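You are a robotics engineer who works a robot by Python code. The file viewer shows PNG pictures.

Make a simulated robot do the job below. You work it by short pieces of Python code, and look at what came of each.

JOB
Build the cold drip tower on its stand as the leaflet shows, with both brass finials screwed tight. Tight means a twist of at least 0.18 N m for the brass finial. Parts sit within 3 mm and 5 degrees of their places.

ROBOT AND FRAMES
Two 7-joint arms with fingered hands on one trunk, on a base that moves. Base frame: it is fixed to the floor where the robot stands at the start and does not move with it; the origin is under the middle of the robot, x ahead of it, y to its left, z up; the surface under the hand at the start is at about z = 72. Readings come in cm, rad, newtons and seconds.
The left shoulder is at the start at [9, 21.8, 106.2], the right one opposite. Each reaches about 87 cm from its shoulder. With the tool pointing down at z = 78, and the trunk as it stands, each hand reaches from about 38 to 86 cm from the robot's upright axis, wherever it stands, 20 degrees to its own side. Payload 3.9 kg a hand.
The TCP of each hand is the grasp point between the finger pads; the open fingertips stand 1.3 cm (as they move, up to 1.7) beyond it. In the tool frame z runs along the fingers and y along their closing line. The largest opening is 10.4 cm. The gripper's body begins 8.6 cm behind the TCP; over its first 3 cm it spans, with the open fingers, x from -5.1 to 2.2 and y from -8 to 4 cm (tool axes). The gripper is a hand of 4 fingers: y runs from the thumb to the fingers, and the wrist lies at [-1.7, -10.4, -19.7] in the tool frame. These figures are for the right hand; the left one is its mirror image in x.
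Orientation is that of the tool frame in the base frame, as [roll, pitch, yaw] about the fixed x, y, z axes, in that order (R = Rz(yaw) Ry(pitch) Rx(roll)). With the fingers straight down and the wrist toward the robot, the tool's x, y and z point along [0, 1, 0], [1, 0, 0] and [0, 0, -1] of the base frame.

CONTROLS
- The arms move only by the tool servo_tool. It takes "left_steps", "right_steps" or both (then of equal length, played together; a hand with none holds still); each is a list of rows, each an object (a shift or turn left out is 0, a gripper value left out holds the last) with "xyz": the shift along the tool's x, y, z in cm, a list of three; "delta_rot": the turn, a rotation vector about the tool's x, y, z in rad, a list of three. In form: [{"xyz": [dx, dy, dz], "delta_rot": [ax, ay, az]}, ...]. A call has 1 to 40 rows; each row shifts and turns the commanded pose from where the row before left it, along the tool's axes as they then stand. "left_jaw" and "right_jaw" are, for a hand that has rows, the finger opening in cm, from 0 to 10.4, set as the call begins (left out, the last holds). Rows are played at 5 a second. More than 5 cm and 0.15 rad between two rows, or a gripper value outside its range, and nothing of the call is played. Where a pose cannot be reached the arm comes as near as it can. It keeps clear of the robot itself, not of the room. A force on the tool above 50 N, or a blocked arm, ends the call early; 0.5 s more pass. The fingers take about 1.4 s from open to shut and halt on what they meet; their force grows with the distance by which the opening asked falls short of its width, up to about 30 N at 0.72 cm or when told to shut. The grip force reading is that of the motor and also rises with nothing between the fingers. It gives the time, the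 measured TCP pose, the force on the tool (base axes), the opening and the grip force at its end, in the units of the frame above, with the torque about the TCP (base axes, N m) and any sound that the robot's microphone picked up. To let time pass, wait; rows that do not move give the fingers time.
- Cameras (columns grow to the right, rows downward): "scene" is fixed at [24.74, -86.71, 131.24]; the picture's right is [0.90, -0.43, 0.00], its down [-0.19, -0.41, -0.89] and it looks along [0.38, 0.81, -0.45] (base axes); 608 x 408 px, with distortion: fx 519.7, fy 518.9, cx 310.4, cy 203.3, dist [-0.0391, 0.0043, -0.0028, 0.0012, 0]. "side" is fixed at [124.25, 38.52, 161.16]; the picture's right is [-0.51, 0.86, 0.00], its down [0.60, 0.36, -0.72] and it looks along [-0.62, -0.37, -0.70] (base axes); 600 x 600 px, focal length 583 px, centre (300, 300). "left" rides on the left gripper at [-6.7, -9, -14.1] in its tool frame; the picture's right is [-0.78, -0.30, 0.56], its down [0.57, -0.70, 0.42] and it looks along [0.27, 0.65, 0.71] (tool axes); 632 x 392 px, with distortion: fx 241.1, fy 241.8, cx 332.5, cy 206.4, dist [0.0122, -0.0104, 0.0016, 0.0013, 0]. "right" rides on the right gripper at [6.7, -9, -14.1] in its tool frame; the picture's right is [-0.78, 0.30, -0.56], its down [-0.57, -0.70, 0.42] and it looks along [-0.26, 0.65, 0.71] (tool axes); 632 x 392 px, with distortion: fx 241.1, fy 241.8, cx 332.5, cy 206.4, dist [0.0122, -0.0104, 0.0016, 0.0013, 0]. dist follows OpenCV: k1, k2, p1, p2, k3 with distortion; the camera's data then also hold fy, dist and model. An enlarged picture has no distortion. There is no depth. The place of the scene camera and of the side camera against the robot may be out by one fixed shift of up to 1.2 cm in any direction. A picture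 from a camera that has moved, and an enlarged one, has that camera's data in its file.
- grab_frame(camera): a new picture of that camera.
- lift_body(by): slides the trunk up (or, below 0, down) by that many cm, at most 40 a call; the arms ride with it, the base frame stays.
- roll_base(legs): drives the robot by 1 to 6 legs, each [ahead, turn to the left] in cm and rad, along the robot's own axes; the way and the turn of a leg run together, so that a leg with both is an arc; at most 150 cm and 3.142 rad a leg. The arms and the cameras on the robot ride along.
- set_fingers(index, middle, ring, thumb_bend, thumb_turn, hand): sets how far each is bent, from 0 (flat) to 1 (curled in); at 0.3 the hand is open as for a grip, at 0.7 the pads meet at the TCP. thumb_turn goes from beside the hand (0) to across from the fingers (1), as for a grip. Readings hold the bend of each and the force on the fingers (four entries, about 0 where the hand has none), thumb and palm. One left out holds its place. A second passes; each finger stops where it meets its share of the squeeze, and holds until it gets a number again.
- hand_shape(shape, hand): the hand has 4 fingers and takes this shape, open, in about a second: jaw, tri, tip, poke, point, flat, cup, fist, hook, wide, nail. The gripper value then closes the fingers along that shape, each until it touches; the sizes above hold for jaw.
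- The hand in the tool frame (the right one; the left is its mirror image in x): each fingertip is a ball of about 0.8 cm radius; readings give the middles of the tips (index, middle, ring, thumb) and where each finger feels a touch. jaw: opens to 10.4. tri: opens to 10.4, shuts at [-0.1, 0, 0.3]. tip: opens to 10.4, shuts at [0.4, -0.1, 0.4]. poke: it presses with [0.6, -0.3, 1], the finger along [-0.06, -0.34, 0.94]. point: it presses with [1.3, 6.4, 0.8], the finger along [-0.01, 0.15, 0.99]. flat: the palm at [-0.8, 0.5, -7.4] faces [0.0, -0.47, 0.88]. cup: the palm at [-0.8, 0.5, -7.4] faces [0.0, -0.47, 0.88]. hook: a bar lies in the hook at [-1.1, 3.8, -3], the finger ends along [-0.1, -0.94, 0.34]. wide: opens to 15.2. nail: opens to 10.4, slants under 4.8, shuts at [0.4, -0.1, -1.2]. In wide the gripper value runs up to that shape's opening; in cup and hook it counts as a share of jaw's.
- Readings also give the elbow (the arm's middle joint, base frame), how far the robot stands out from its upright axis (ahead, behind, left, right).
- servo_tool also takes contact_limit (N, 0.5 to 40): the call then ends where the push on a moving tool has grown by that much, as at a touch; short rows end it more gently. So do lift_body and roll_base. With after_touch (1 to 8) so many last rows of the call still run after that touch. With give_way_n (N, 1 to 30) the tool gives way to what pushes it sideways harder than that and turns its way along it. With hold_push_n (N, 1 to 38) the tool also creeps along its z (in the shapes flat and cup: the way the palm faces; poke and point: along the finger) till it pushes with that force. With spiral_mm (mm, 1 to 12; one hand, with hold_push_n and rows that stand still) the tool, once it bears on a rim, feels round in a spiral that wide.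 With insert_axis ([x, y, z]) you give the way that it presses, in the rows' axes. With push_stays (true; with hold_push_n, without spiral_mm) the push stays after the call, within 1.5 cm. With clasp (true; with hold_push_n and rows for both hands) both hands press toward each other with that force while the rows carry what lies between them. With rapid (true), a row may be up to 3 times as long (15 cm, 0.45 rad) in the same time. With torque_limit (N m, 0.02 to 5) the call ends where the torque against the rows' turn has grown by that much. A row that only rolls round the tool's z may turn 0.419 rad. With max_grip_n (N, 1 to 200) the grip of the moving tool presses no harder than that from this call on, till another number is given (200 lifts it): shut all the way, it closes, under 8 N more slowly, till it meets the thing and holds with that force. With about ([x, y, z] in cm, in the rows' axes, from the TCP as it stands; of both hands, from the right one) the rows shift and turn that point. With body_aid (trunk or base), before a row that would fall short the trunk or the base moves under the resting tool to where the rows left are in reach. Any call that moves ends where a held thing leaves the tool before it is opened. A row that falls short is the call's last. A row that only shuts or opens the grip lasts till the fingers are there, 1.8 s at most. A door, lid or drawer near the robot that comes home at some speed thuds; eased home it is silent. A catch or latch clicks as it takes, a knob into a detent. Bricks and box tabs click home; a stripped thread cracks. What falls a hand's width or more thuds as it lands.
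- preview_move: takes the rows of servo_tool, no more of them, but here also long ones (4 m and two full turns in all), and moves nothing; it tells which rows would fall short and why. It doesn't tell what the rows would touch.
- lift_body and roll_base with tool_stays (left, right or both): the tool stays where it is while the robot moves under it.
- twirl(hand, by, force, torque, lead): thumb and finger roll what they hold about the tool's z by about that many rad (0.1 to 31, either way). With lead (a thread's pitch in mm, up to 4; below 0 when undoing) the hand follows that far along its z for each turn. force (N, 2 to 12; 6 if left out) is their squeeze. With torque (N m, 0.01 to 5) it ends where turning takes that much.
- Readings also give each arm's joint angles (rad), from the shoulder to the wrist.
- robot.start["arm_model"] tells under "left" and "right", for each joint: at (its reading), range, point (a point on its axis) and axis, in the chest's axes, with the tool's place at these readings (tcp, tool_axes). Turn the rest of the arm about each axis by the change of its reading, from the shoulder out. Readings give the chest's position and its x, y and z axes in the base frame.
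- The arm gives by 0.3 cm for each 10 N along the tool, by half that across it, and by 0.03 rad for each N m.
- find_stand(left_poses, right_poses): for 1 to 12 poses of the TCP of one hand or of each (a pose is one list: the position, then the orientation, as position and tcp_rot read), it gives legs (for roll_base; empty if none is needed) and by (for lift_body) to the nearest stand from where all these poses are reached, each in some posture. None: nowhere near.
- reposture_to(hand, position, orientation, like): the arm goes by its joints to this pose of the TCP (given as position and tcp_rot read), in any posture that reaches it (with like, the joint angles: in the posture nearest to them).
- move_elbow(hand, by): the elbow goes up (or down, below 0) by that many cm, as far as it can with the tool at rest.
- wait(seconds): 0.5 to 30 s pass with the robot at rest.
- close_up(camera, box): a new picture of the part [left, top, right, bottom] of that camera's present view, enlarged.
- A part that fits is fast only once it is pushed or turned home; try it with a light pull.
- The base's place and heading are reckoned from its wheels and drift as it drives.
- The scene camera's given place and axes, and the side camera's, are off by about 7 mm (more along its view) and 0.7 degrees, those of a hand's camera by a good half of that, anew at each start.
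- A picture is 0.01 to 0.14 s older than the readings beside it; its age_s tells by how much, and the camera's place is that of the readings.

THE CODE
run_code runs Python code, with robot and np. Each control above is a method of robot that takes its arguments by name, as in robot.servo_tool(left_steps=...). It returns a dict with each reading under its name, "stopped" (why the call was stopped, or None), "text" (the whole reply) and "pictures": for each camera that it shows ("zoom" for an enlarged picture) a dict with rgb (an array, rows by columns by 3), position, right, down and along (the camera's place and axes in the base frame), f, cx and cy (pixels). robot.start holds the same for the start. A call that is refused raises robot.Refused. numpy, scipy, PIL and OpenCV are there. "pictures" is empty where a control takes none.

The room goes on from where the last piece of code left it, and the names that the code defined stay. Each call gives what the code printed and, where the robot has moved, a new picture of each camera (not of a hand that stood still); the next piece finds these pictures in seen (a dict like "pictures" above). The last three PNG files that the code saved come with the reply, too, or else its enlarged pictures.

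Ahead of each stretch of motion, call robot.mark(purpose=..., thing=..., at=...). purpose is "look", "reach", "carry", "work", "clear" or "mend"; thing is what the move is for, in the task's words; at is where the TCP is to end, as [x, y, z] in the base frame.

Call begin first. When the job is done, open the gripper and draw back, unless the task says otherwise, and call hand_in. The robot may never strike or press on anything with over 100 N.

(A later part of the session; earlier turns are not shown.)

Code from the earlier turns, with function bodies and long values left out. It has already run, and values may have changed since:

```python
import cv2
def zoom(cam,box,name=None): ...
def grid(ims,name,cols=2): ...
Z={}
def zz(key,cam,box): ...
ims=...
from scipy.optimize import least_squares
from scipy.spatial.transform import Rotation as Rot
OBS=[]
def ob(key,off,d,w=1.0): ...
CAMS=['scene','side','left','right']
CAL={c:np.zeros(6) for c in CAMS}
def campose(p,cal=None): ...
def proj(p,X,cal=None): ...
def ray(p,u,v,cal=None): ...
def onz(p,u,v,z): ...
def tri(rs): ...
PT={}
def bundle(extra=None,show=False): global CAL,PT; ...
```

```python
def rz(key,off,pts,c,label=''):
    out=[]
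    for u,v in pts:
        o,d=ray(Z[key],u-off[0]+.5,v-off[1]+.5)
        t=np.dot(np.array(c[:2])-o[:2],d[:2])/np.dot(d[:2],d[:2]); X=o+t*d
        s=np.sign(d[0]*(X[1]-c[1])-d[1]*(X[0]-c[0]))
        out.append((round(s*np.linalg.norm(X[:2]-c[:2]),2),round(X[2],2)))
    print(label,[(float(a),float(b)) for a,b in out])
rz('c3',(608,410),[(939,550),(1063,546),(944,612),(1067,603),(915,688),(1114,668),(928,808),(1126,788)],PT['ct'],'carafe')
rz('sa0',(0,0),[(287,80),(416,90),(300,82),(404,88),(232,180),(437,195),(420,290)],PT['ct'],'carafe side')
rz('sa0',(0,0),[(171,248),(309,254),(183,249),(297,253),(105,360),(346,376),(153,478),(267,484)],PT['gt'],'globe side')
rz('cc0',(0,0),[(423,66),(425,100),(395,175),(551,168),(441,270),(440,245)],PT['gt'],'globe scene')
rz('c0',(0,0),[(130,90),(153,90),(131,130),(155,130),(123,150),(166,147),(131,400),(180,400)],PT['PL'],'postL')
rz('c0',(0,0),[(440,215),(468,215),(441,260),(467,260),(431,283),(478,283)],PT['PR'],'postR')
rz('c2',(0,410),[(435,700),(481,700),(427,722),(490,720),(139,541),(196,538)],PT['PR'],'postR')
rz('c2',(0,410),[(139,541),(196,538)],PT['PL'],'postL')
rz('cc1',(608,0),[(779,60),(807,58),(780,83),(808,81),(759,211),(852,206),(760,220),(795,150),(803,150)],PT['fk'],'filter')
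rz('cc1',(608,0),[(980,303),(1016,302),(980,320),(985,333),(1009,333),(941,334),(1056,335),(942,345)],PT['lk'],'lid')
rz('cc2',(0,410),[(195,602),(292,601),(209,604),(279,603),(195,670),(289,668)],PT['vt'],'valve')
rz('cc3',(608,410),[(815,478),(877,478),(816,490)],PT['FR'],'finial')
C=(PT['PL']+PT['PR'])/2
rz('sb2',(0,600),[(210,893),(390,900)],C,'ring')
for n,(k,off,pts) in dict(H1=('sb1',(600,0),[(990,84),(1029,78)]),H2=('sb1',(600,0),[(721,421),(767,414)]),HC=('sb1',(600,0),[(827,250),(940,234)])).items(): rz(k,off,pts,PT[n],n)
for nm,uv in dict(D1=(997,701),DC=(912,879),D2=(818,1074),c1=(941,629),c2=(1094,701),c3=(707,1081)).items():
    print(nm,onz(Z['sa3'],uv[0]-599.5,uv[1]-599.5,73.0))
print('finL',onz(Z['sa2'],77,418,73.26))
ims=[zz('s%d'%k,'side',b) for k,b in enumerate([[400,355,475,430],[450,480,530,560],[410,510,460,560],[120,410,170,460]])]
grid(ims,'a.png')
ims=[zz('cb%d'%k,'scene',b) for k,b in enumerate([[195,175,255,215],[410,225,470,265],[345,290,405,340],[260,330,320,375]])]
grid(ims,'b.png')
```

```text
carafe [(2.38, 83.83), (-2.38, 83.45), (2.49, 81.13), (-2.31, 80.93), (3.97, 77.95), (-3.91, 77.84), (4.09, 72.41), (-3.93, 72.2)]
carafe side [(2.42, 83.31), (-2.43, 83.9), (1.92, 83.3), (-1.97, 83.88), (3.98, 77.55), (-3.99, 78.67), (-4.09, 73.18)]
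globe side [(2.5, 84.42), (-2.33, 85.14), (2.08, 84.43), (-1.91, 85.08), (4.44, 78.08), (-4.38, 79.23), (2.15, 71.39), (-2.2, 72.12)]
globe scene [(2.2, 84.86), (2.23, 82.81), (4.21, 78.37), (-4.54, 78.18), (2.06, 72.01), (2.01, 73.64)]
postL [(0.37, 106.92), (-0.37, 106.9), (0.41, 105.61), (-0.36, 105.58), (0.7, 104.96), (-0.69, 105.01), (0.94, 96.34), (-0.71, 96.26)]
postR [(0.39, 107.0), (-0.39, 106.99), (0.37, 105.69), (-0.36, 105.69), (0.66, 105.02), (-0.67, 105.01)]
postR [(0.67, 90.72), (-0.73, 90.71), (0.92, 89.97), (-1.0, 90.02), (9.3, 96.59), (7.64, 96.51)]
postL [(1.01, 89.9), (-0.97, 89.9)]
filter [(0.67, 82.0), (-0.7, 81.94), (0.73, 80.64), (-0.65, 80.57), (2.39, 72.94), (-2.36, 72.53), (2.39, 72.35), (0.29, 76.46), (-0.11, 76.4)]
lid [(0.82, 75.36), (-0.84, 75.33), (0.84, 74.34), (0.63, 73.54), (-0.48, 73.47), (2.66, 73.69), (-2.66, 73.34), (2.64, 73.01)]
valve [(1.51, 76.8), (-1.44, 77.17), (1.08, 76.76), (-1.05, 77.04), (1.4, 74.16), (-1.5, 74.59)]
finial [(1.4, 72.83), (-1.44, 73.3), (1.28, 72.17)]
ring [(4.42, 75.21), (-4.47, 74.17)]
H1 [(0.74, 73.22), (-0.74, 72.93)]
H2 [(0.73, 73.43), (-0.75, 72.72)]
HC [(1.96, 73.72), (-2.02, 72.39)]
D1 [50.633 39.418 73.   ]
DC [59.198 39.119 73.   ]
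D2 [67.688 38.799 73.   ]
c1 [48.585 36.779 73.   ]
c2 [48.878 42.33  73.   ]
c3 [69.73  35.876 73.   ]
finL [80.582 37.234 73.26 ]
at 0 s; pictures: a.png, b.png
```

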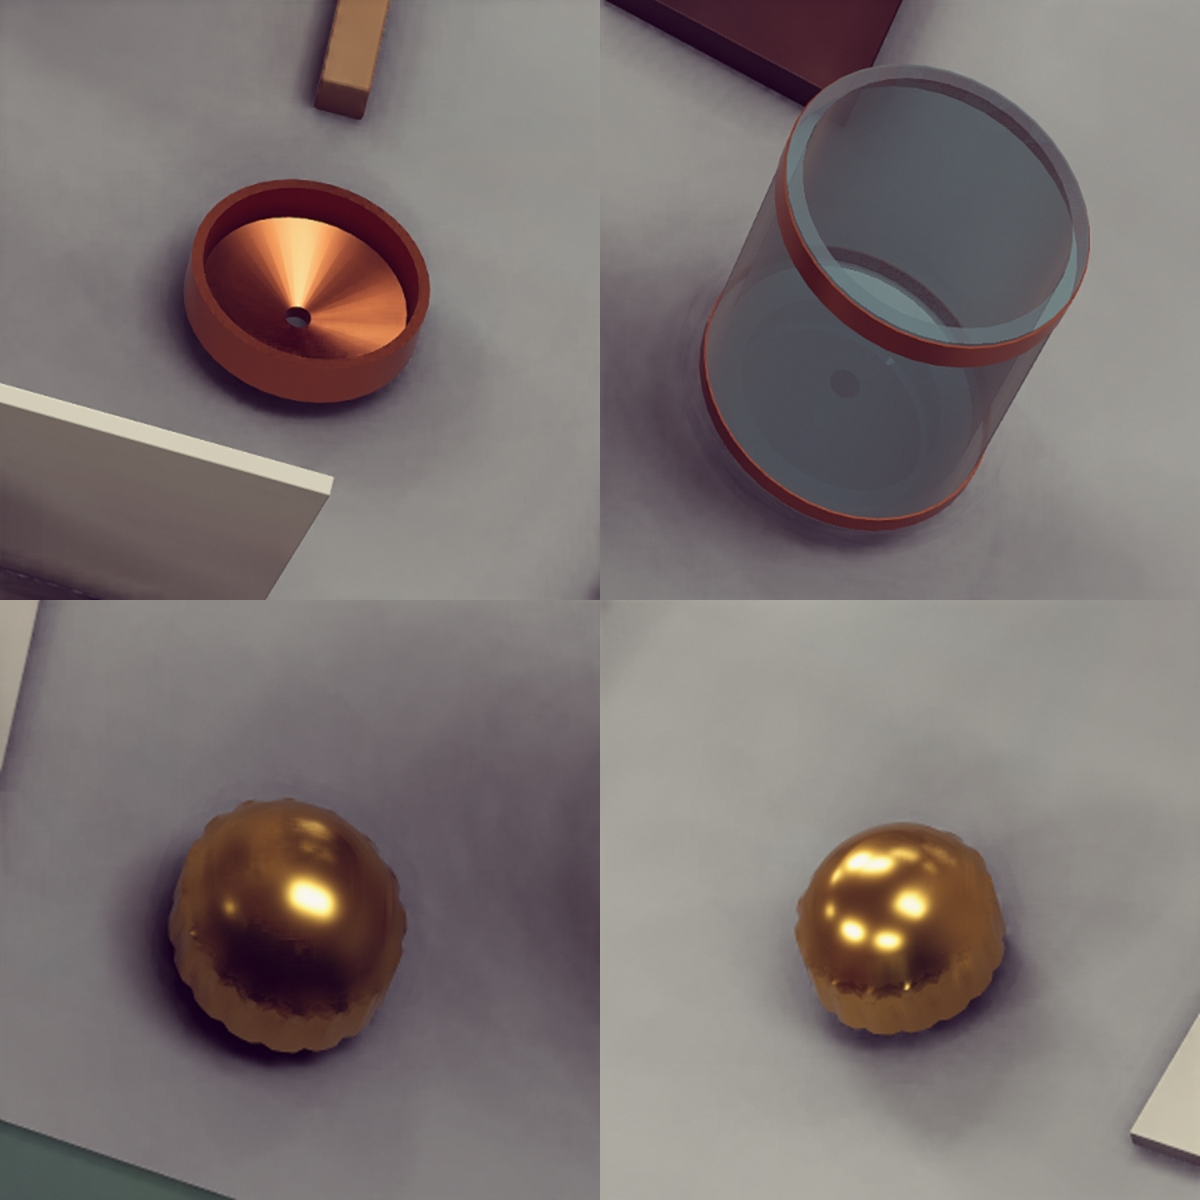

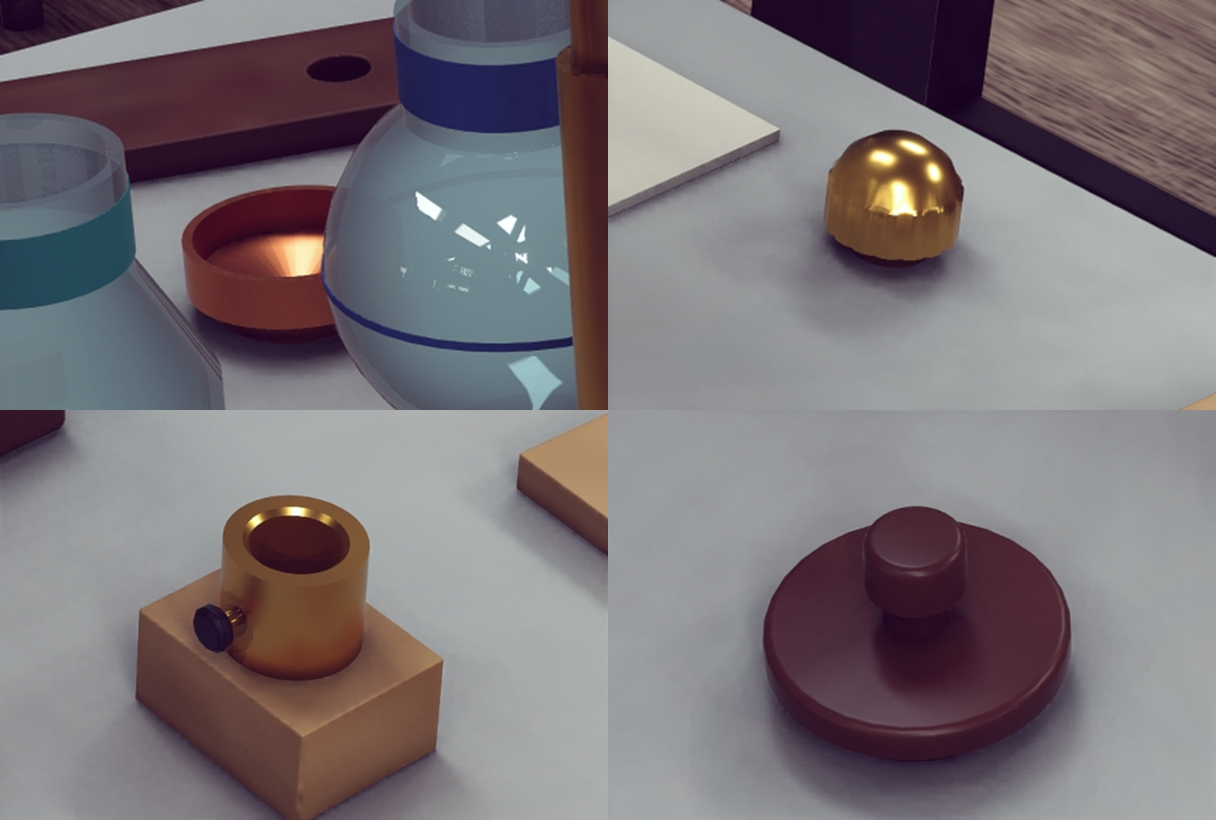

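```python
def circ(c,r,z,n=72):
    a=np.linspace(0,2*np.pi,n+1); return np.c_[c[0]+r*np.cos(a),c[1]+r*np.sin(a),np.full(n+1,z)]
def over(p,curves,col=(0,255,0),dots=True):
    if isinstance(p,str): p=Z[p]
    im=np.ascontiguousarray(p['rgb']).copy()
    for cu in curves:
        uv=proj(p,cu)-0.5
        if dots:
            for u,v in uv:
                if abs(u)<5000 and abs(v)<5000: cv2.circle(im,(int(round(u*8)),int(round(v*8))),7,col,-1,cv2.LINE_AA,3)
        else: cv2.polylines(im,[np.round(uv*8).astype(np.int32)],False,col,1,cv2.LINE_AA,3)
    return im
def fitc(data,x0,fix={}):
    # data: list of (key,off,pts); x0=(x,y,z,r)
    free=[i for i in range(4) if i not in fix]
    def full(q):
        x=np.array(x0,float); x[free]=q
        for i,v in fix.items(): x[i]=v
        return x
    def res(q):
        x=full(q); r=[]
        for k,off,pts in data:
            for u,v in pts:
                X=onz(Z[k],u-off[0]+.5,v-off[1]+.5,x[2]); r.append(np.linalg.norm(X[:2]-x[:2])-x[3])
        return r
    s=least_squares(res,np.array(x0,float)[free]); print('fit',full(s.x),'rms',np.sqrt(np.mean(s.fun**2))); return full(s.x)
fu=fitc([('s0',(0,0),[(295,179),(191,255),(430,290),(330,360),(380,203),(230,196),(240,333)]),('cb0',(0,0),[(182,238),(300,185),(290,276),(220,199),(220,268)])],[54.6,27.8,74,2.6])
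TZ=72.0
cy_=fitc([('s1',(600,0),[(900,64),(1090,240),(787,160),(970,346),(1040,120),(830,84),(1065,305)])],[73,43,80,2.9],{2:80})
cb=fitc([('s1',(600,0),[(702,355),(880,530),(760,480),(960,502),(712,410)])],[73,43,73,2.9],{2:73})
for z in (79,79.5,80,80.5,81): fitc([('s1',(600,0),[(900,64),(1090,240),(787,160),(970,346),(1040,120),(830,84),(1065,305)])],[73,43,80,2.9],{2:z})
print(onz(Z['s1'],245,383,72.0),onz(Z['s1'],245,383,72.8))
print(tri([ray(Z['s1'],337,205),ray(Z['c0'],290,332)]))
```

```text
fit [54.556 27.726 74.207  2.624] rms 0.06460343834220947
fit [75.207 43.375 80.     2.878] rms 0.02901849052352166
fit [75.836 43.381 73.     2.923] rms 0.0013388735493333095
fit [74.599 43.426 79.     2.914] rms 0.029378163788404105
fit [74.903 43.4   79.5    2.896] rms 0.029198327155959002
fit [75.207 43.375 80.     2.878] rms 0.02901849052352166
fit [75.511 43.349 80.5    2.86 ] rms 0.02883865389108216
fit [75.815 43.324 81.     2.842] rms 0.028658817258636293
[75.239 43.345 72.   ] [75.682 43.308 72.8  ]
[75.806 43.46  81.341]
at 0 s; pictures: none, as the robot has not moved
```

```python
a=zz('cd0','scene',[255,125,300,160])
M={}
ct=PT['ct']; gt=PT['gt']; 
ims=[over('cd0',[circ((75.7,43.35),2.87,80.8)]),
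 over('cb0',[circ(fu,2.62,74.2),circ(fu,2.62,72.7),circ(fu,1.8,72)]),
 over('cb1',[circ(PT['FR'],1.42,73.5,36),circ(PT['FR'],1.42,72.45,36),circ(PT['FR'],0.9,72,24),circ(PT['FR'],0.01,74.7,2)]),
 over('cb2',[circ(PT['vt'],1.47,77.0,36),circ(PT['vt'],1.47,74.4,36),circ(PT['vt'],0.95,77.0,36)]),
 over('cb3',[circ(PT['lk'],0.83,75.3,24),circ(PT['lk'],0.83,74.35,24),circ(PT['lk'],2.66,73.4),circ(PT['lk'],2.66,72.8)]),
 over('cc0',[circ(ct,2.4,83.6,36),circ(ct,4,72),circ(ct,4,78),circ(ct,2.4,81.1,36),circ(gt,2.35,84.8,36),circ(gt,4.4,78.3),circ(gt,2.1,72,36)])]
grid(ims,'a.png')
ims=[over('s0',[circ(fu,2.62,74.2),circ(fu,2.62,72.7)]),over('s1',[circ((75.7,43.35),2.87,80.8),circ((75.7,43.35),2.87,72.8),circ((75.7,43.35),1.9,72)]),
 over('sa0',[circ(ct,2.4,83.6,36),circ(ct,4,72),circ(gt,2.35,84.8,36),circ(gt,4.4,78.3),circ(gt,2.1,72,36)]),
 over('sb2',[circ(C,4.3,74.35),circ(C,4.5,74.35),circ(PT['PL'],1,74,24),circ(PT['PR'],1,74,24)])]
grid(ims,'b.png')
```

```text
at 0 s; pictures: a.png, b.png
```

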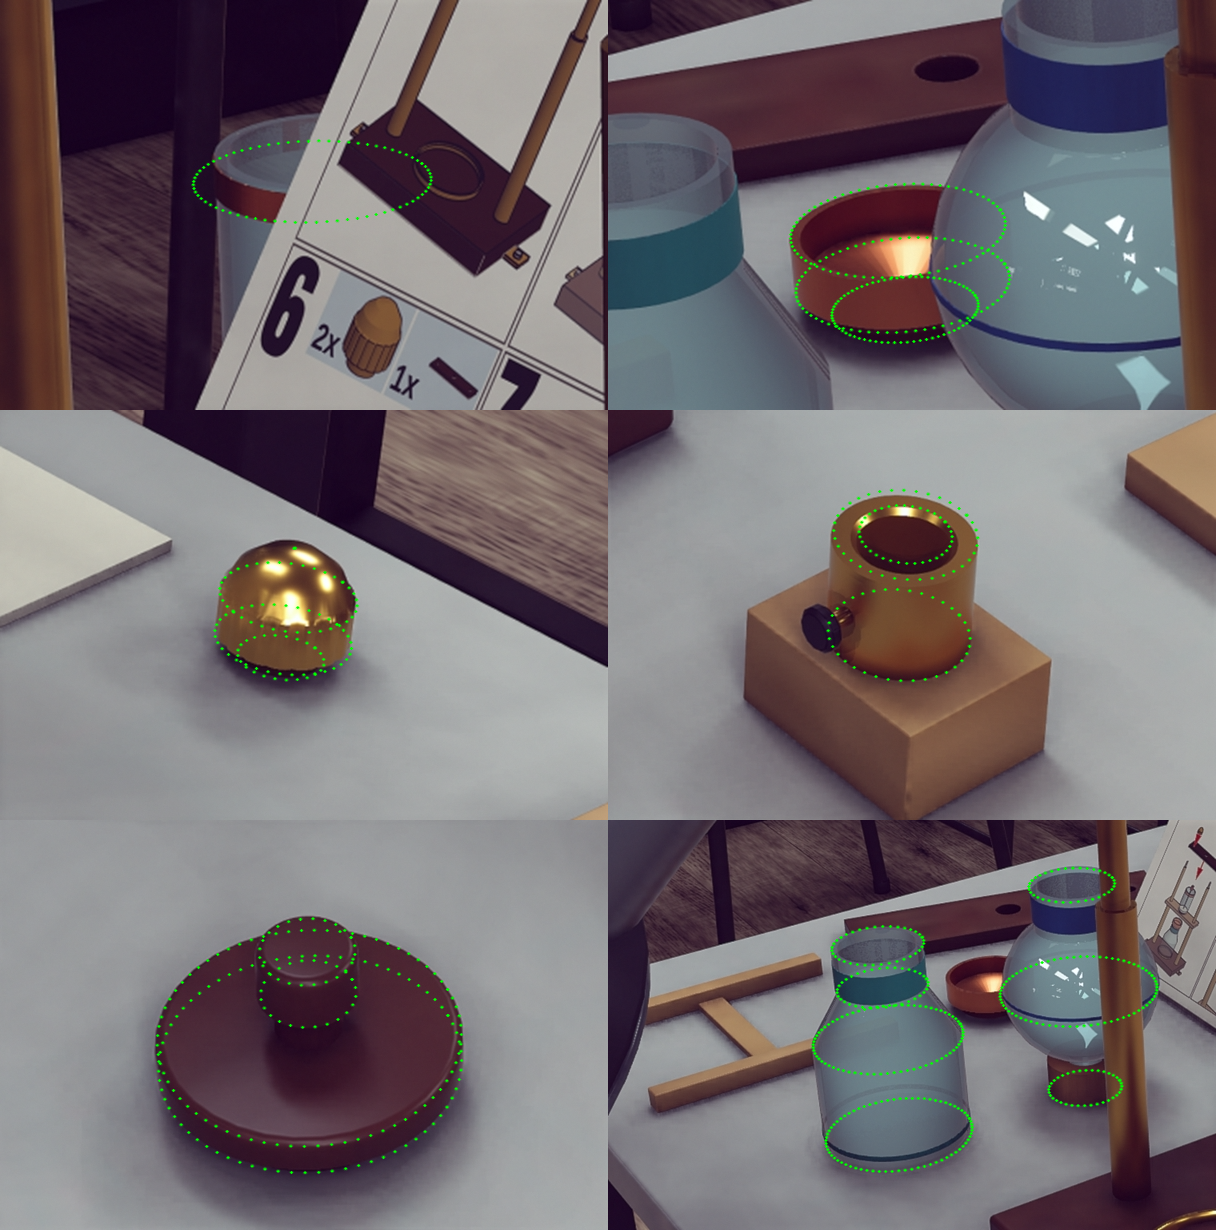

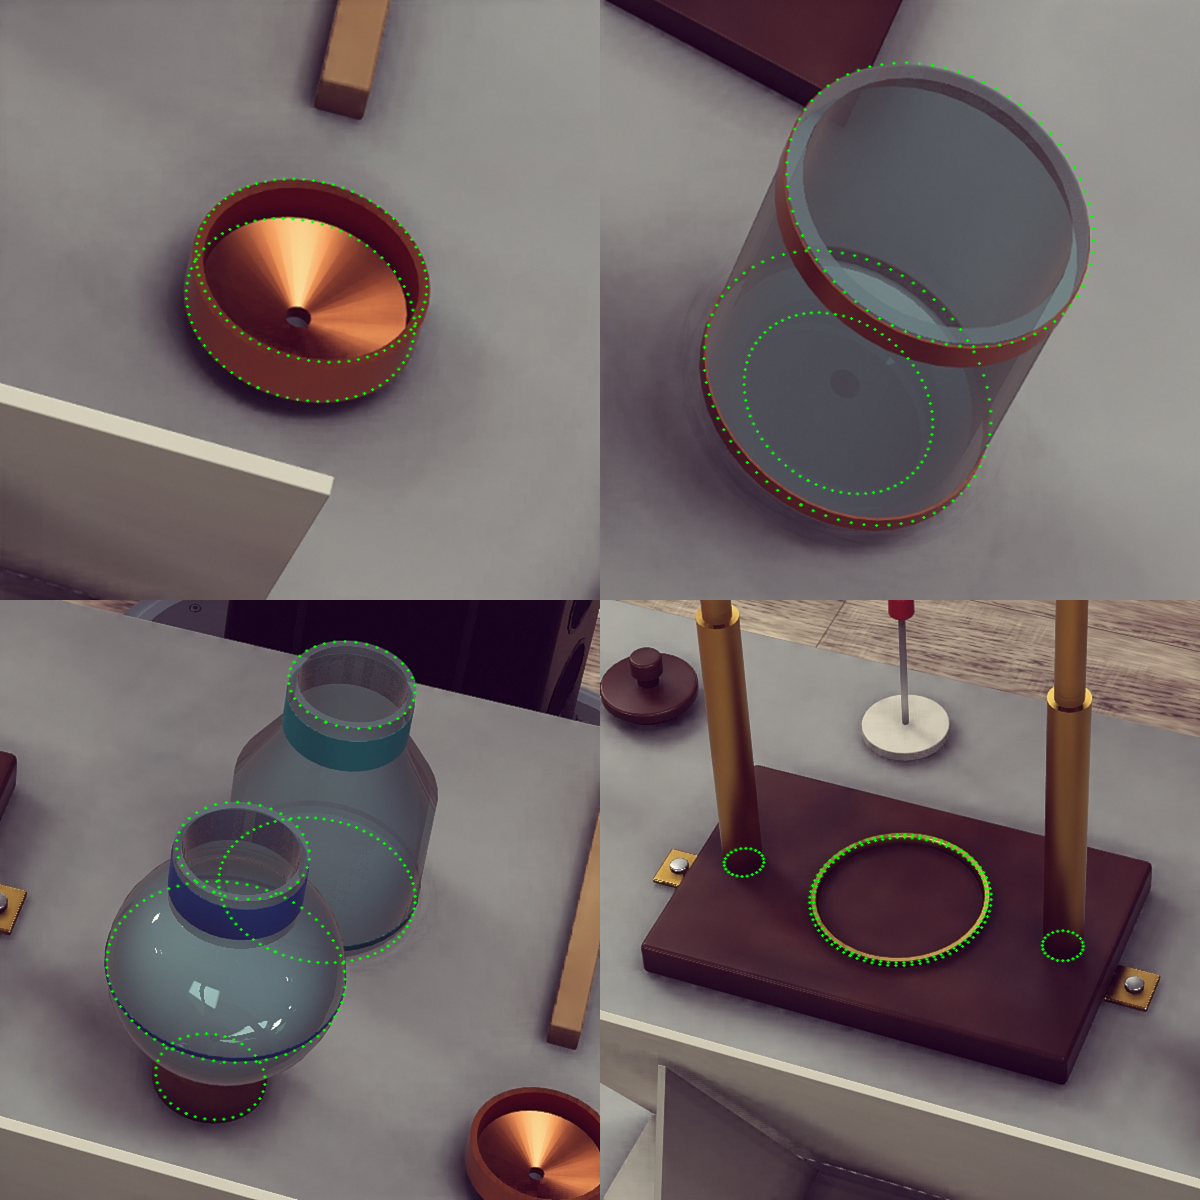

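```python
cyl=fitc([('s1',(600,0),[(900,64),(1090,240),(787,160),(1040,120),(830,84)]),('cd0',(0,0),[(213,155),(310,114),(240,127),(270,118)])],[76,43.3,81.3,2.87])
for z in (72.8,73,73.2,73.4): fitc([('s1',(600,0),[(702,355),(880,530),(760,480),(960,502),(712,410)])],[73,43,73,2.9],{2:z})
S0=robot.start['pictures']
for c in S0: S0[c]['cam']=c; Z['0'+c]=S0[c]
print('leaflet TL',tri([ray(Z['c0'],413,42),ray(Z['s0'],333,477)]))
print('leaflet TR',tri([ray(S0['scene'],425,127),ray(S0['side'],151,334),ray(S0['left'],417,64)]))
print('leaflet BR',tri([ray(S0['scene'],361,266),ray(S0['left'],501,181)]))
print('leaflet BL',onz(Z['l2'],95,515-389,72))
for uv in [(166,455),(410,533)]: print('foot',onz(S0['side'],*uv,72))
for uv in [(192,246),(547,326),(47,438),(531,590)]: print('table',onz(S0['side'],*uv,72))
for uv in [(452,314),(510,327),(440,365),(504,381)]: print('H',onz(S0['side'],*uv,73))
import pprint; pprint.pprint(robot.start['arm_model'],width=160)
print(robot.preview_move(left_steps=[{'xyz':[1.6,-9.3,25],'delta_rot':[0,0,0]}]))
```

```text
fit [76.102 43.294 81.505  2.806] rms 0.03767465521563765
fit [75.726 43.39  72.8    2.93 ] rms 0.001341927544236808
fit [75.836 43.381 73.     2.923] rms 0.0013388735493333095
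fit [75.947 43.371 73.2    2.916] rms 0.0013358195544478121
fit [76.057 43.362 73.4    2.91 ] rms 0.0013327655595511325
leaflet TL [77.901 32.79  98.58 ]
leaflet TR [86.288 -8.311 98.61 ]
leaflet BR [ 71.682 -11.016  72.326]
leaflet BL [63.443 30.038 72.   ]
foot [90.293 -7.438 72.   ]
foot [81.341 33.792 72.   ]
table [ 43.187 -39.264  72.   ]
table [25.706 40.847 72.   ]
table [ 98.445 -27.477  72.   ]
table [80.091 52.13  72.   ]
H [33.676 22.758 73.   ]
H [31.063 34.349 73.   ]
H [48.102 25.663 73.   ]
H [45.53  37.468 73.   ]
{'left': {'at': [1.33779, 0.90775, -0.47072, 1.97519, 1.17181, -2.0101, 1.04563],
          'axis': [[0.0001, -0.9554, -0.2955],
                   [0.2307, -0.2875, 0.9296],
                   [-0.7988, -0.6015, 0.0122],
                   [0.3906, -0.5338, -0.75],
                   [-0.1064, 0.783, -0.6128],
                   [-0.6909, -0.5015, -0.5208],
                   [-0.602, 0.0, 0.7985]],
          'point': [[6.98, 15.36, 0.01],
                    [8.98, 21.84, 1.52],
                    [15.91, 27.06, 1.41],
                    [33.44, 37.47, 3.14],
                    [37.32, 29.88, 10.56],
                    [44.04, 14.82, 27.97],
                    [47.35, 14.82, 23.58]],
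          'range': [[-1.15192, 2.96706],
                    [-0.40143, 2.56563],
                    [-2.56563, 2.56563],
                    [0.03491, 2.51327],
                    [-2.86234, 2.86234],
                    [-2.00713, 2.00713],
                    [-3.00197, 3.00197]],
          'slides': [False, False, False, False, False, False, False],
          'tcp': [54.49, 13.14, 8.32],
          'tool_axes': [[-0.0001, 1.0, -0.0001], [1.0, 0.0001, 0.0002], [0.0002, -0.0001, -1.0]]},
 'right': {'at': [1.3556, 1.41127, -0.53529, 1.57254, -1.69297, 1.70536, -2.68467],
           'axis': [[-0.0001, -0.9553, 0.2956],
                    [-0.2133, -0.2888, -0.9333],
                    [0.4332, -0.8842, 0.1746],
                    [-0.6444, -0.1684, 0.7459],
                    [0.6294, 0.4372, 0.6424],
                    [-0.3526, 0.8974, -0.2653],
                    [0.6018, 0.0003, -0.7986]],
           'point': [[6.98, -15.35, 0.01],
                     [8.99, -21.82, 1.55],
                     [12.74, -29.49, 3.07],
                     [23.39, -46.09, 8.52],
                     [31.55, -43.96, 16.05],
                     [43.97, -28.3, 29.3],
                     [47.28, -28.3, 24.91]],
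           'range': [[-1.15192, 2.96706],
                     [-0.40143, 2.56563],
                     [-2.56563, 2.56563],
                     [0.03491, 2.51327],
                     [-2.86234, 2.86234],
                     [-2.00713, 2.00713],
                     [-3.00197, 3.00197]],
           'slides': [False, False, False, False, False, False, False],
           'tcp': [54.41, -26.61, 9.65],
           'tool_axes': [[-0.0002, 1.0, 0.0003], [1.0, 0.0002, 0.0], [0.0, 0.0003, -1.0]]}}
{'stopped': None, 'text': 'every row is in reach\nleft fingertips at the last pose, as now bent (base frame): [[51.1, 13.5, 87.7], [51.2, 15.8, 87.6], [51.2, 18.2, 88.0], [39.2, 14.7, 87.9]]', 'every row is in reach': '', 'left fingertips at the last pose, as now bent (base frame)': [[51.1, 13.5, 87.7], [51.2, 15.8, 87.6], [51.2, 18.2, 88.0], [39.2, 14.7, 87.9]], 'pictures': {}}
at 0 s; pictures: scene, side
```

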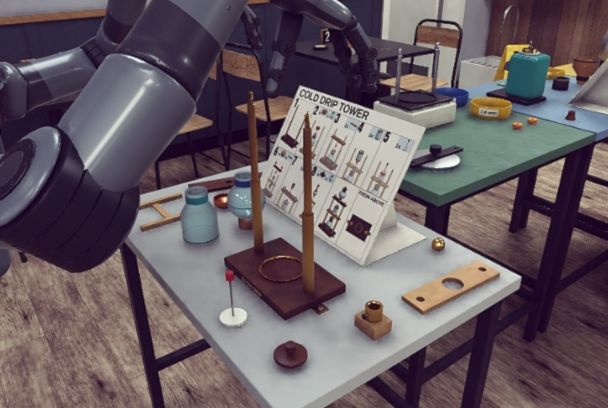

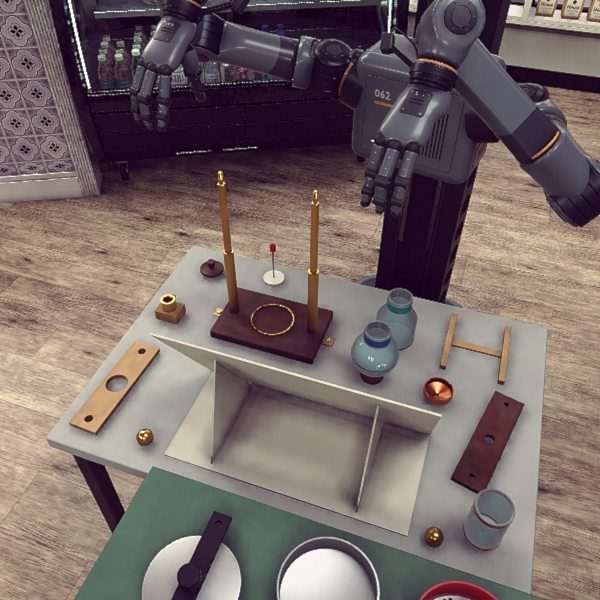

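```python
ims=[zz('h%d'%k,'side',b) for k,b in enumerate([[300,0,520,220],[90,0,250,160]])]
grid(ims,'a.png')
ims=[zz('hc%d'%k,'scene',b) for k,b in enumerate([[200,0,420,130]])]
grid(ims,'b.png',1)
ims=[zz('hr%d'%k,'right',b) for k,b in enumerate([[120,110,170,170],[60,95,130,160],[225,250,270,290]])]+[zz('hc1','scene',[295,160,335,190])]
grid(ims,'c.png')
```

```text
at 0 s; pictures: a.png, b.png, c.png
```

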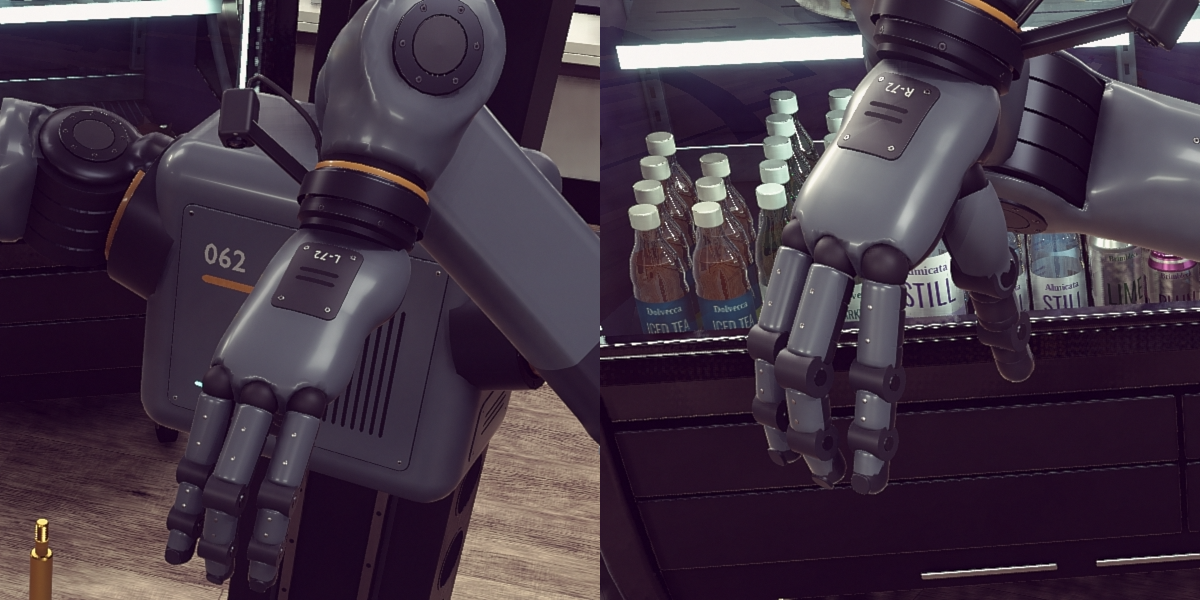

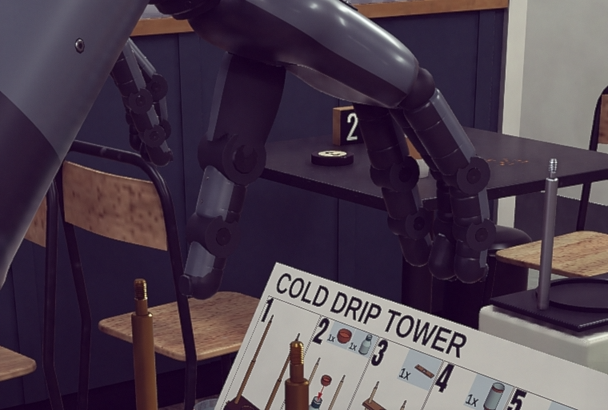

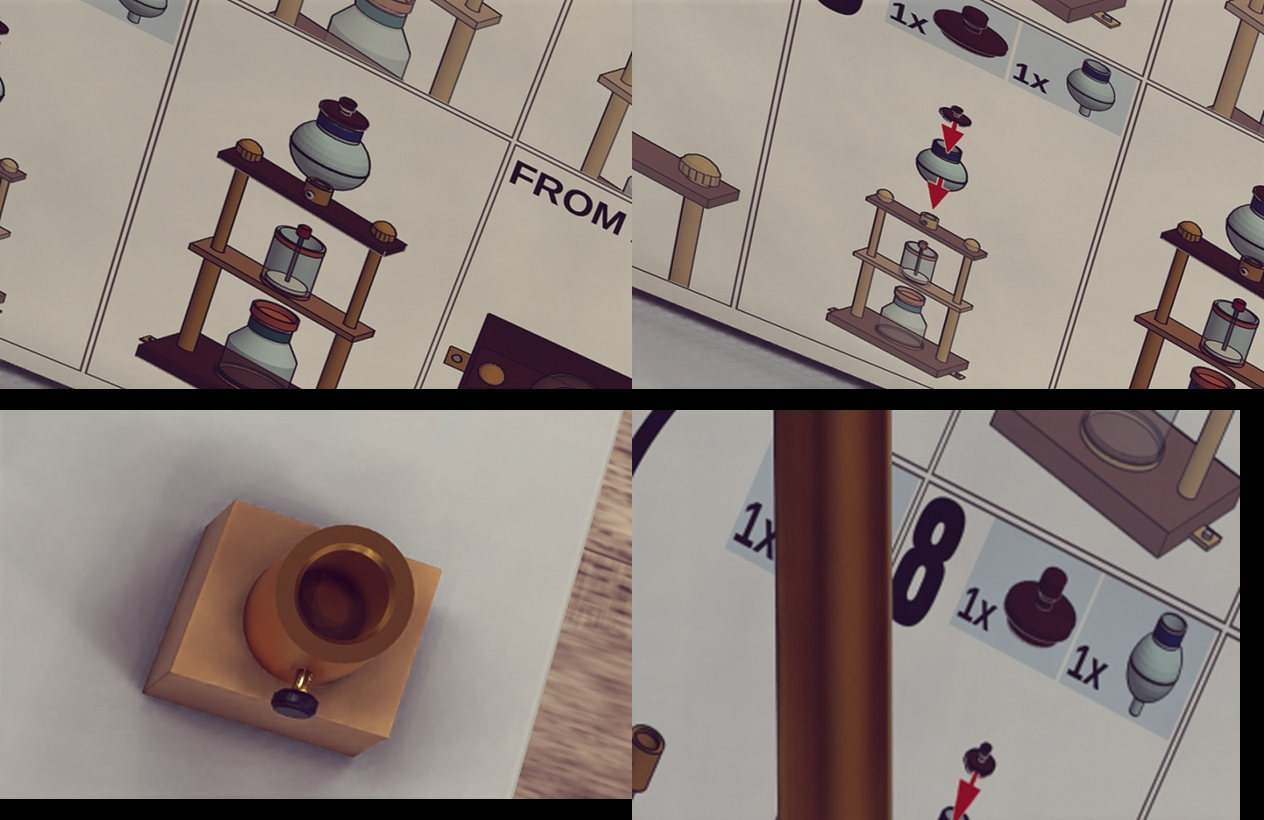

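```python
AM=robot.start['arm_model']
def Rz(a): return Rot.from_rotvec([0,0,a]).as_matrix()
R0=np.array([[0,1,0],[1,0,0],[0,0,-1.]])
def RD(psi): return Rz(np.radians(psi))@R0     # tool down, closing line (thumb->fingers) heading psi
def rpy(R): return Rot.from_matrix(R).as_euler('xyz').tolist()
def rod(a,t):
    K=np.array([[0,-a[2],a[1]],[a[2],0,-a[0]],[-a[1],a[0],0]]); return np.eye(3)+np.sin(t)*K+(1-np.cos(t))*K@K
for h in AM:
    m=AM[h]; m['A']=np.array(m['axis']); m['A']/=np.linalg.norm(m['A'],axis=1)[:,None]; m['P']=np.array(m['point']); m['lim']=np.array(m['range'])
def fk(h,q):
    m=AM[h]; R=np.eye(3); t=np.zeros(3); pts=[]; ax=[]
    for i in range(7):
        pts.append(R@m['P'][i]+t); ax.append(R@m['A'][i])
        Ri=rod(m['A'][i],q[i]-m['at'][i]); t=t+R@(m['P'][i]-Ri@m['P'][i]); R=R@Ri
    return R@np.array(m['tcp'])+t, R@np.array(m['tool_axes']).T, np.array(pts), np.array(ax)
def ik(h,p,R,q0,it=80,null=0.0):
    m=AM[h]; q=np.array(q0,float); lo,hi=m['lim'].T
    for k in range(it):
        x,Rc,pts,ax=fk(h,q)
        e=np.r_[(p-x)/30,Rot.from_matrix(R@Rc.T).as_rotvec()]
        if np.linalg.norm(e)<2e-4 and (null==0 or k>25): break
        J=np.r_[np.cross(ax,x-pts).T/30,ax.T]
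        Jp=J.T@np.linalg.inv(J@J.T+1e-3*np.eye(6))
        dq=Jp@e
        if null and k<it-15:
            u=(q-(lo+hi)/2)/((hi-lo)/2); dq+=(np.eye(7)-Jp@J)@(-null*u**5)
        q=np.clip(q+dq*min(1,0.3/np.abs(dq).max()),lo,hi)
    return q,np.linalg.norm(e)*30,np.min(np.r_[q-lo,hi-q])
ST=robot.start
Q={h:np.array(ST[h+'_joint angles']) for h in AM}
CYL=np.array([76.1,43.33,81.5]); FL=np.array([80.58,37.23,73.26]); FU=np.array([54.56,27.73,74.2])
C=(PT['PL']+PT['PR'])/2; TH=np.degrees(np.arctan2(*(PT['PL']-PT['PR'])[[1,0]]))-90; print(C,TH)
def P3(a,z): return np.array([a[0],a[1],z])
tasks=[('carafe','left',P3(ct,82),-10),('carafeP','left',P3(C,84),-5),('funnel','left',P3(FU,73),-10),
('shelf','right',P3(PT['HC'],72.6),99),('shelfP1','right',P3(C,109),11),('shelfP2','right',P3(C,90.5),11),
('cyl','left',P3(CYL,80),-10),('cylP','left',P3(C,99),-10),('filter','right',P3(PT['fk'],81),50),('filterP','right',P3(C,110),30),
('top','left',P3(PT['DC'],72.6),-92),('topP','left',P3(C,108),11),('finL','left',P3(FL,73),-40),('finLP','left',P3(PT['PL'],108),-30),
('finR','right',P3(PT['FR'],73),55),('finRP','right',P3(PT['PR'],108),30),('valve','right',P3(PT['vt'],76),80),('valveP','right',P3(C,110),80),
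('globe','left',P3(gt,83),-20),('globeP','left',P3(C,121),-20),('lid','right',P3(PT['lk'],74.5),40),('lidP','right',P3(C,124),40)]
def check(b,zs=(92,98,104.7,112,120,128)):
    print('base',b)
    for n,h,p,psi in tasks:
        s=''
        for z in zs:
            pc=Rz(-b[2])@(p-np.array([b[0],b[1],z])); Rc=Rz(-b[2])@RD(psi)
            q,e,mg=ik(h,pc,Rc,Q[h],null=0.3)
            s+=(' %5.2f(e%.1f)'%(mg,q[3]) if e<0.1 else '     -%4.1f  '%e)
        print('%-8s'%n,s)
check((0,0,0)); check((15,0,0.2))
```

```text
[ 55.695  -7.987 107.329] 11.422404667058615
base (0, 0, 0)
carafe        - 4.2       - 4.7       - 2.0    0.07(e2.4)  0.24(e2.3)  0.47(e2.0)
carafeP    0.59(e1.9)  0.58(e1.9)  0.58(e1.9)  0.60(e1.8)  0.68(e1.7)  0.71(e1.4)
funnel     0.28(e2.2)  0.32(e2.2)  0.40(e2.1)  0.54(e2.0)  0.75(e1.8)  1.03(e1.5)
shelf         -66.3       -78.3       -81.0       -82.8       -85.5       -90.0  
shelfP1    0.38(e1.3)  0.47(e1.5)  0.56(e1.6)  0.65(e1.8)  0.66(e1.9)  0.63(e1.9)
shelfP2    0.63(e1.7)  0.69(e1.8)  0.64(e1.9)  0.63(e1.9)  0.68(e1.8)  0.52(e1.7)
cyl        0.77(e0.8)  0.80(e0.8)  0.75(e0.8)  0.55(e0.6)     - 2.5       - 8.0  
cylP       0.54(e1.7)  0.58(e1.8)  0.61(e1.9)  0.59(e1.9)  0.61(e1.9)  0.65(e1.8)
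filter        - 6.9       - 8.3       - 9.1       - 8.2    0.30(e2.0)  0.51(e1.8)
filterP    0.03(e1.2)  0.10(e1.4)  0.16(e1.6)  0.21(e1.7)  0.27(e1.8)  0.35(e1.8)
top        0.32(e1.1)  0.36(e1.1)  0.41(e1.0)  0.46(e0.8)     - 1.7       - 5.7  
topP       0.34(e1.3)  0.41(e1.5)  0.47(e1.7)  0.51(e1.8)  0.51(e1.9)  0.49(e1.8)
finL          - 4.4       - 5.1       - 6.7       - 9.3       -11.9       -16.7  
finLP      0.51(e1.7)  0.57(e1.8)  0.53(e2.0)  0.42(e2.1)  0.37(e2.1)  0.38(e2.1)
finR          -43.3       -46.7       -66.5       -74.1       -78.4       -82.4  
finRP         - 3.5       - 2.0       - 0.9       - 0.1    0.02(e1.8)  0.05(e1.8)
valve         -52.8       -57.5       -59.9       -59.8       -66.3       -80.0  
valveP        -27.3       -24.9       -24.2       -24.7       -26.3       -28.7  
globe      0.33(e2.2)  0.31(e2.2)  0.34(e2.2)  0.41(e2.1)  0.55(e2.0)  0.75(e1.8)
globeP     0.30(e0.6)  0.39(e1.1)  0.48(e1.4)  0.56(e1.6)  0.62(e1.8)  0.60(e1.9)
lid           -16.3       -18.1       -20.2       -23.2       -28.1       -36.0  
lidP          -17.6       - 8.3       - 4.6       - 2.4       - 1.0       - 0.1  
base (15, 0, 0.2)
carafe        -23.8       -60.3       - 7.2       - 5.1    0.04(e2.5)  0.28(e2.2)
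carafeP    0.32(e2.2)  0.30(e2.2)  0.32(e2.2)  0.41(e2.1)  0.48(e1.9)  0.61(e1.7)
funnel        - 4.7       - 1.8    0.07(e2.4)  0.23(e2.3)  0.46(e2.1)  0.74(e1.8)
shelf         -63.4       -64.9       -67.0       -70.7       -82.1       -86.3  
shelfP1    0.23(e1.9)  0.30(e2.0)  0.30(e2.2)  0.14(e2.4)  0.02(e2.5)     - 2.3  
shelfP2    0.17(e2.3)  0.07(e2.4)     - 0.7       - 2.6       - 0.4    0.11(e2.4)
cyl        0.78(e1.6)  0.86(e1.6)  0.96(e1.6)  1.04(e1.5)  1.20(e1.3)  1.03(e1.1)
cylP       0.53(e2.0)  0.41(e2.1)  0.32(e2.2)  0.28(e2.2)  0.31(e2.2)  0.42(e2.1)
filter        -13.6       -20.2       -25.8       -13.9    0.01(e2.5)  0.14(e2.3)
filterP    0.31(e1.8)  0.42(e2.0)  0.36(e2.2)  0.21(e2.3)  0.08(e2.4)  0.02(e2.5)
top        0.40(e1.7)  0.46(e1.7)  0.52(e1.6)  0.57(e1.5)  0.63(e1.3)  0.68(e0.9)
topP       0.31(e1.6)  0.39(e1.8)  0.46(e2.0)  0.43(e2.1)  0.37(e2.1)  0.38(e2.1)
finL       0.75(e1.2)  0.83(e1.2)  0.92(e1.1)  0.85(e0.9)     - 1.2       - 6.0  
finLP      0.51(e2.0)  0.38(e2.1)  0.22(e2.3)  0.09(e2.4)  0.03(e2.5)  0.05(e2.5)
finR          -29.4       -31.7       -36.1       -47.0       -59.9       -77.0  
finRP      0.15(e1.8)  0.10(e2.0)  0.09(e2.2)  0.08(e2.4)  0.05(e2.5)  0.04(e2.5)
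valve         -49.0       -39.8       -43.3       -47.4       -52.9       -60.9  
valveP        - 7.3       - 6.9       - 7.7       -10.5       -14.7       -19.0  
globe         - 2.3       - 3.3       - 1.3    0.07(e2.4)  0.23(e2.3)  0.45(e2.1)
globeP     0.29(e1.2)  0.38(e1.5)  0.48(e1.7)  0.56(e2.0)  0.39(e2.1)  0.29(e2.2)
lid           -18.1       -22.1       -25.5       -29.6    0.26(e2.0)  0.32(e1.8)
lidP       0.07(e1.2)  0.15(e1.5)  0.21(e1.7)  0.25(e2.0)  0.29(e2.1)  0.16(e2.4)
at 0 s; pictures: none, as the robot has not moved
```

```python
Q['right']=np.array([1.356,1.412,-0.536,1.573,-1.693+np.pi,-1.705,-2.684+np.pi]); print(fk('right',Q['right'])[:2])
check((0,0,0)); check((12,0,0.2)); check((16,0,0.3))
r=robot.find_stand(right_poses=[list(P3(PT['HC'],72.6))+rpy(RD(99)),list(P3(PT['FR'],73))+rpy(RD(55)),list(P3(PT['fk'],81))+rpy(RD(50))],left_poses=[list(P3(FL,73))+rpy(RD(-40))]); print(r['text'])
```

```text
(array([ 58.733, -37.67 ,  12.935]), array([[ 0.001,  1.   ,  0.   ],
       [ 1.   , -0.001,  0.   ],
       [ 0.   ,  0.   , -1.   ]]))
base (0, 0, 0)
carafe        - 4.2       - 4.7       - 2.0    0.07(e2.4)  0.24(e2.3)  0.47(e2.0)
carafeP    0.59(e1.9)  0.58(e1.9)  0.58(e1.9)  0.60(e1.8)  0.68(e1.7)  0.71(e1.4)
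funnel     0.28(e2.2)  0.32(e2.2)  0.40(e2.1)  0.54(e2.0)  0.75(e1.8)  1.03(e1.5)
shelf         -13.8       -13.7       -15.5       -17.1       -18.5       -21.8  
shelfP1    0.45(e1.7)  0.52(e1.9)  0.49(e2.0)  0.38(e2.1)  0.31(e2.2)  0.32(e2.2)
shelfP2    0.40(e2.1)  0.33(e2.2)  0.31(e2.2)  0.33(e2.2)  0.43(e2.1)  0.58(e1.9)
cyl        0.77(e0.8)  0.80(e0.8)  0.75(e0.8)  0.55(e0.6)     - 2.5       - 8.0  
cylP       0.54(e1.7)  0.58(e1.8)  0.61(e1.9)  0.59(e1.9)  0.61(e1.9)  0.65(e1.8)
filter     0.00(e2.5)     - 1.3    0.00(e2.5)  0.08(e2.4)  0.24(e2.3)  0.45(e2.1)
filterP    0.48(e1.6)  0.56(e1.8)  0.56(e2.0)  0.43(e2.1)  0.35(e2.2)  0.34(e2.2)
top        0.32(e1.1)  0.36(e1.1)  0.41(e1.0)  0.46(e0.8)     - 1.7       - 5.7  
topP       0.34(e1.3)  0.41(e1.5)  0.47(e1.7)  0.51(e1.8)  0.51(e1.9)  0.49(e1.8)
finL          - 4.4       - 5.1       - 6.7       - 9.3       -11.9       -16.7  
finLP      0.51(e1.7)  0.57(e1.8)  0.53(e2.0)  0.42(e2.1)  0.37(e2.1)  0.38(e2.1)
finR          -10.2       -13.8       -15.6       -14.6       -22.3       -28.2  
finRP      0.48(e1.6)  0.56(e1.8)  0.57(e1.9)  0.45(e2.1)  0.39(e2.1)  0.38(e2.1)
valve      0.50(e1.3)  0.57(e1.3)  0.63(e1.2)  0.70(e1.1)  0.75(e0.8)     - 2.4  
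valveP     0.29(e1.2)  0.39(e1.4)  0.49(e1.6)  0.58(e1.8)  0.67(e1.8)  0.64(e1.9)
globe      0.33(e2.2)  0.31(e2.2)  0.34(e2.2)  0.41(e2.1)  0.55(e2.0)  0.75(e1.8)
globeP     0.30(e0.6)  0.39(e1.1)  0.48(e1.4)  0.56(e1.6)  0.62(e1.8)  0.60(e1.9)
lid        0.23(e2.3)  0.23(e2.3)  0.29(e2.2)  0.40(e2.1)  0.58(e1.9)  0.82(e1.7)
lidP       0.22(e0.7)  0.34(e1.2)  0.46(e1.5)  0.56(e1.7)  0.58(e1.9)  0.45(e2.1)
base (12, 0, 0.2)
carafe        -18.3       -18.5       - 6.3       - 2.8    0.09(e2.4)  0.32(e2.2)
carafeP    0.40(e2.1)  0.38(e2.1)  0.41(e2.1)  0.50(e2.0)  0.54(e1.9)  0.59(e1.6)
funnel     0.01(e2.5)  0.06(e2.5)  0.15(e2.4)  0.31(e2.2)  0.53(e2.0)  0.81(e1.7)
shelf      0.29(e0.6)  0.33(e0.5)     - 1.2       - 2.9       - 5.7       - 9.7  
shelfP1    0.26(e2.2)  0.18(e2.3)  0.00(e2.5)     - 6.7       -12.5       -11.6  
shelfP2       - 5.4       -10.2       -13.3       - 9.6       - 2.0    0.13(e2.4)
cyl        0.78(e1.4)  0.86(e1.4)  0.96(e1.4)  1.08(e1.3)  1.11(e1.1)  0.79(e0.8)
cylP       0.55(e1.9)  0.49(e2.0)  0.41(e2.1)  0.37(e2.1)  0.40(e2.1)  0.50(e2.0)
filter        -19.7       -23.7       -28.6       -28.3       - 3.2    0.33(e2.2)
filterP    0.34(e2.1)  0.25(e2.3)  0.07(e2.4)     - 3.5       -13.0       -15.2  
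top        0.39(e1.6)  0.44(e1.6)  0.50(e1.5)  0.55(e1.4)  0.61(e1.1)  0.60(e0.6)
topP       0.33(e1.6)  0.40(e1.7)  0.47(e1.9)  0.51(e2.0)  0.45(e2.1)  0.46(e2.1)
finL       0.74(e1.0)  0.82(e0.9)  0.76(e0.8)     - 0.4       - 4.7       -10.1  
finLP      0.52(e1.9)  0.46(e2.1)  0.30(e2.2)  0.19(e2.3)  0.12(e2.4)  0.14(e2.4)
finR       0.82(e1.1)  0.90(e1.0)  0.89(e0.9)  0.60(e0.6)     - 3.5       - 8.5  
finRP      0.36(e2.1)  0.26(e2.3)  0.06(e2.5)     - 5.5       -13.9       -14.3  
valve      0.39(e2.0)  0.40(e2.0)  0.59(e1.9)  0.67(e1.8)  0.82(e1.7)  1.05(e1.5)
valveP     0.32(e1.8)  0.41(e2.0)  0.33(e2.2)  0.19(e2.3)  0.08(e2.4)  0.03(e2.5)
globe      0.05(e2.5)  0.03(e2.5)  0.07(e2.4)  0.16(e2.4)  0.32(e2.2)  0.53(e2.0)
globeP     0.30(e1.1)  0.39(e1.4)  0.49(e1.7)  0.57(e1.9)  0.48(e2.0)  0.38(e2.1)
lid           - 6.6       - 8.4       -11.2    0.03(e2.5)  0.25(e2.3)     -40.8  
lidP       0.16(e1.5)  0.26(e1.8)  0.35(e2.0)  0.28(e2.2)  0.09(e2.4)     - 3.6  
base (16, 0, 0.3)
carafe        -23.6       -21.4       - 5.0       - 3.5    0.06(e2.4)  0.30(e2.2)
carafeP    0.36(e2.2)  0.34(e2.2)  0.37(e2.1)  0.45(e2.1)  0.51(e1.9)  0.53(e1.7)
funnel        - 2.8    0.00(e2.5)  0.10(e2.4)  0.26(e2.3)  0.49(e2.0)  0.76(e1.7)
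shelf      0.38(e1.2)  0.44(e1.2)  0.50(e1.1)  0.55(e0.9)     - 1.2       - 5.0  
shelfP1    0.16(e2.3)  0.07(e2.4)     - 4.0       -18.2       -33.2       -40.5  
shelfP2       -14.7       -30.1       -36.2       -41.9       -11.5    0.02(e2.5)
cyl        0.78(e1.5)  0.86(e1.5)  0.96(e1.5)  1.08(e1.4)  1.15(e1.2)  0.94(e1.0)
cylP       0.55(e1.9)  0.45(e2.1)  0.37(e2.1)  0.33(e2.2)  0.36(e2.2)  0.46(e2.1)
filter        -21.1       -24.5       -25.4       -29.9       -16.1    0.03(e2.5)
filterP    0.26(e2.2)  0.15(e2.4)     - 2.6       -15.4       -28.4       -35.1  
top        0.40(e1.7)  0.46(e1.7)  0.51(e1.6)  0.57(e1.5)  0.62(e1.2)  0.67(e0.8)
topP       0.32(e1.6)  0.40(e1.8)  0.47(e1.9)  0.47(e2.0)  0.41(e2.1)  0.42(e2.1)
finL       0.75(e1.1)  0.83(e1.1)  0.92(e1.0)  0.71(e0.7)     - 2.7       - 8.1  
finLP      0.52(e1.9)  0.41(e2.1)  0.26(e2.3)  0.13(e2.4)  0.07(e2.4)  0.10(e2.4)
finR       0.88(e1.5)  0.97(e1.5)  1.07(e1.4)  1.16(e1.2)  0.92(e1.0)     - 1.9  
finRP      0.33(e2.2)  0.11(e2.4)     - 4.5       -13.8       -18.9       -24.4  
valve      0.27(e2.2)  0.34(e2.2)  0.41(e2.1)  0.29(e2.0)  0.65(e1.9)  0.86(e1.7)
valveP     0.29(e2.0)  0.37(e2.1)  0.16(e2.4)     - 1.1       - 8.4       -12.2  
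globe         - 0.3       - 1.2    0.01(e2.5)  0.11(e2.4)  0.27(e2.2)  0.48(e2.0)
globeP     0.30(e1.2)  0.39(e1.5)  0.49(e1.7)  0.58(e1.9)  0.43(e2.1)  0.34(e2.2)
lid           -12.4       - 7.1       - 6.7       - 6.8    0.12(e2.4)  0.37(e2.1)
lidP       0.07(e1.6)  0.17(e1.9)  0.27(e2.1)  0.20(e2.3)     - 3.7       -17.1  
legs: [[37.5, 0.0], [0.0, 0.262]]
by: 20.0
at 0 s; pictures: scene, side
```

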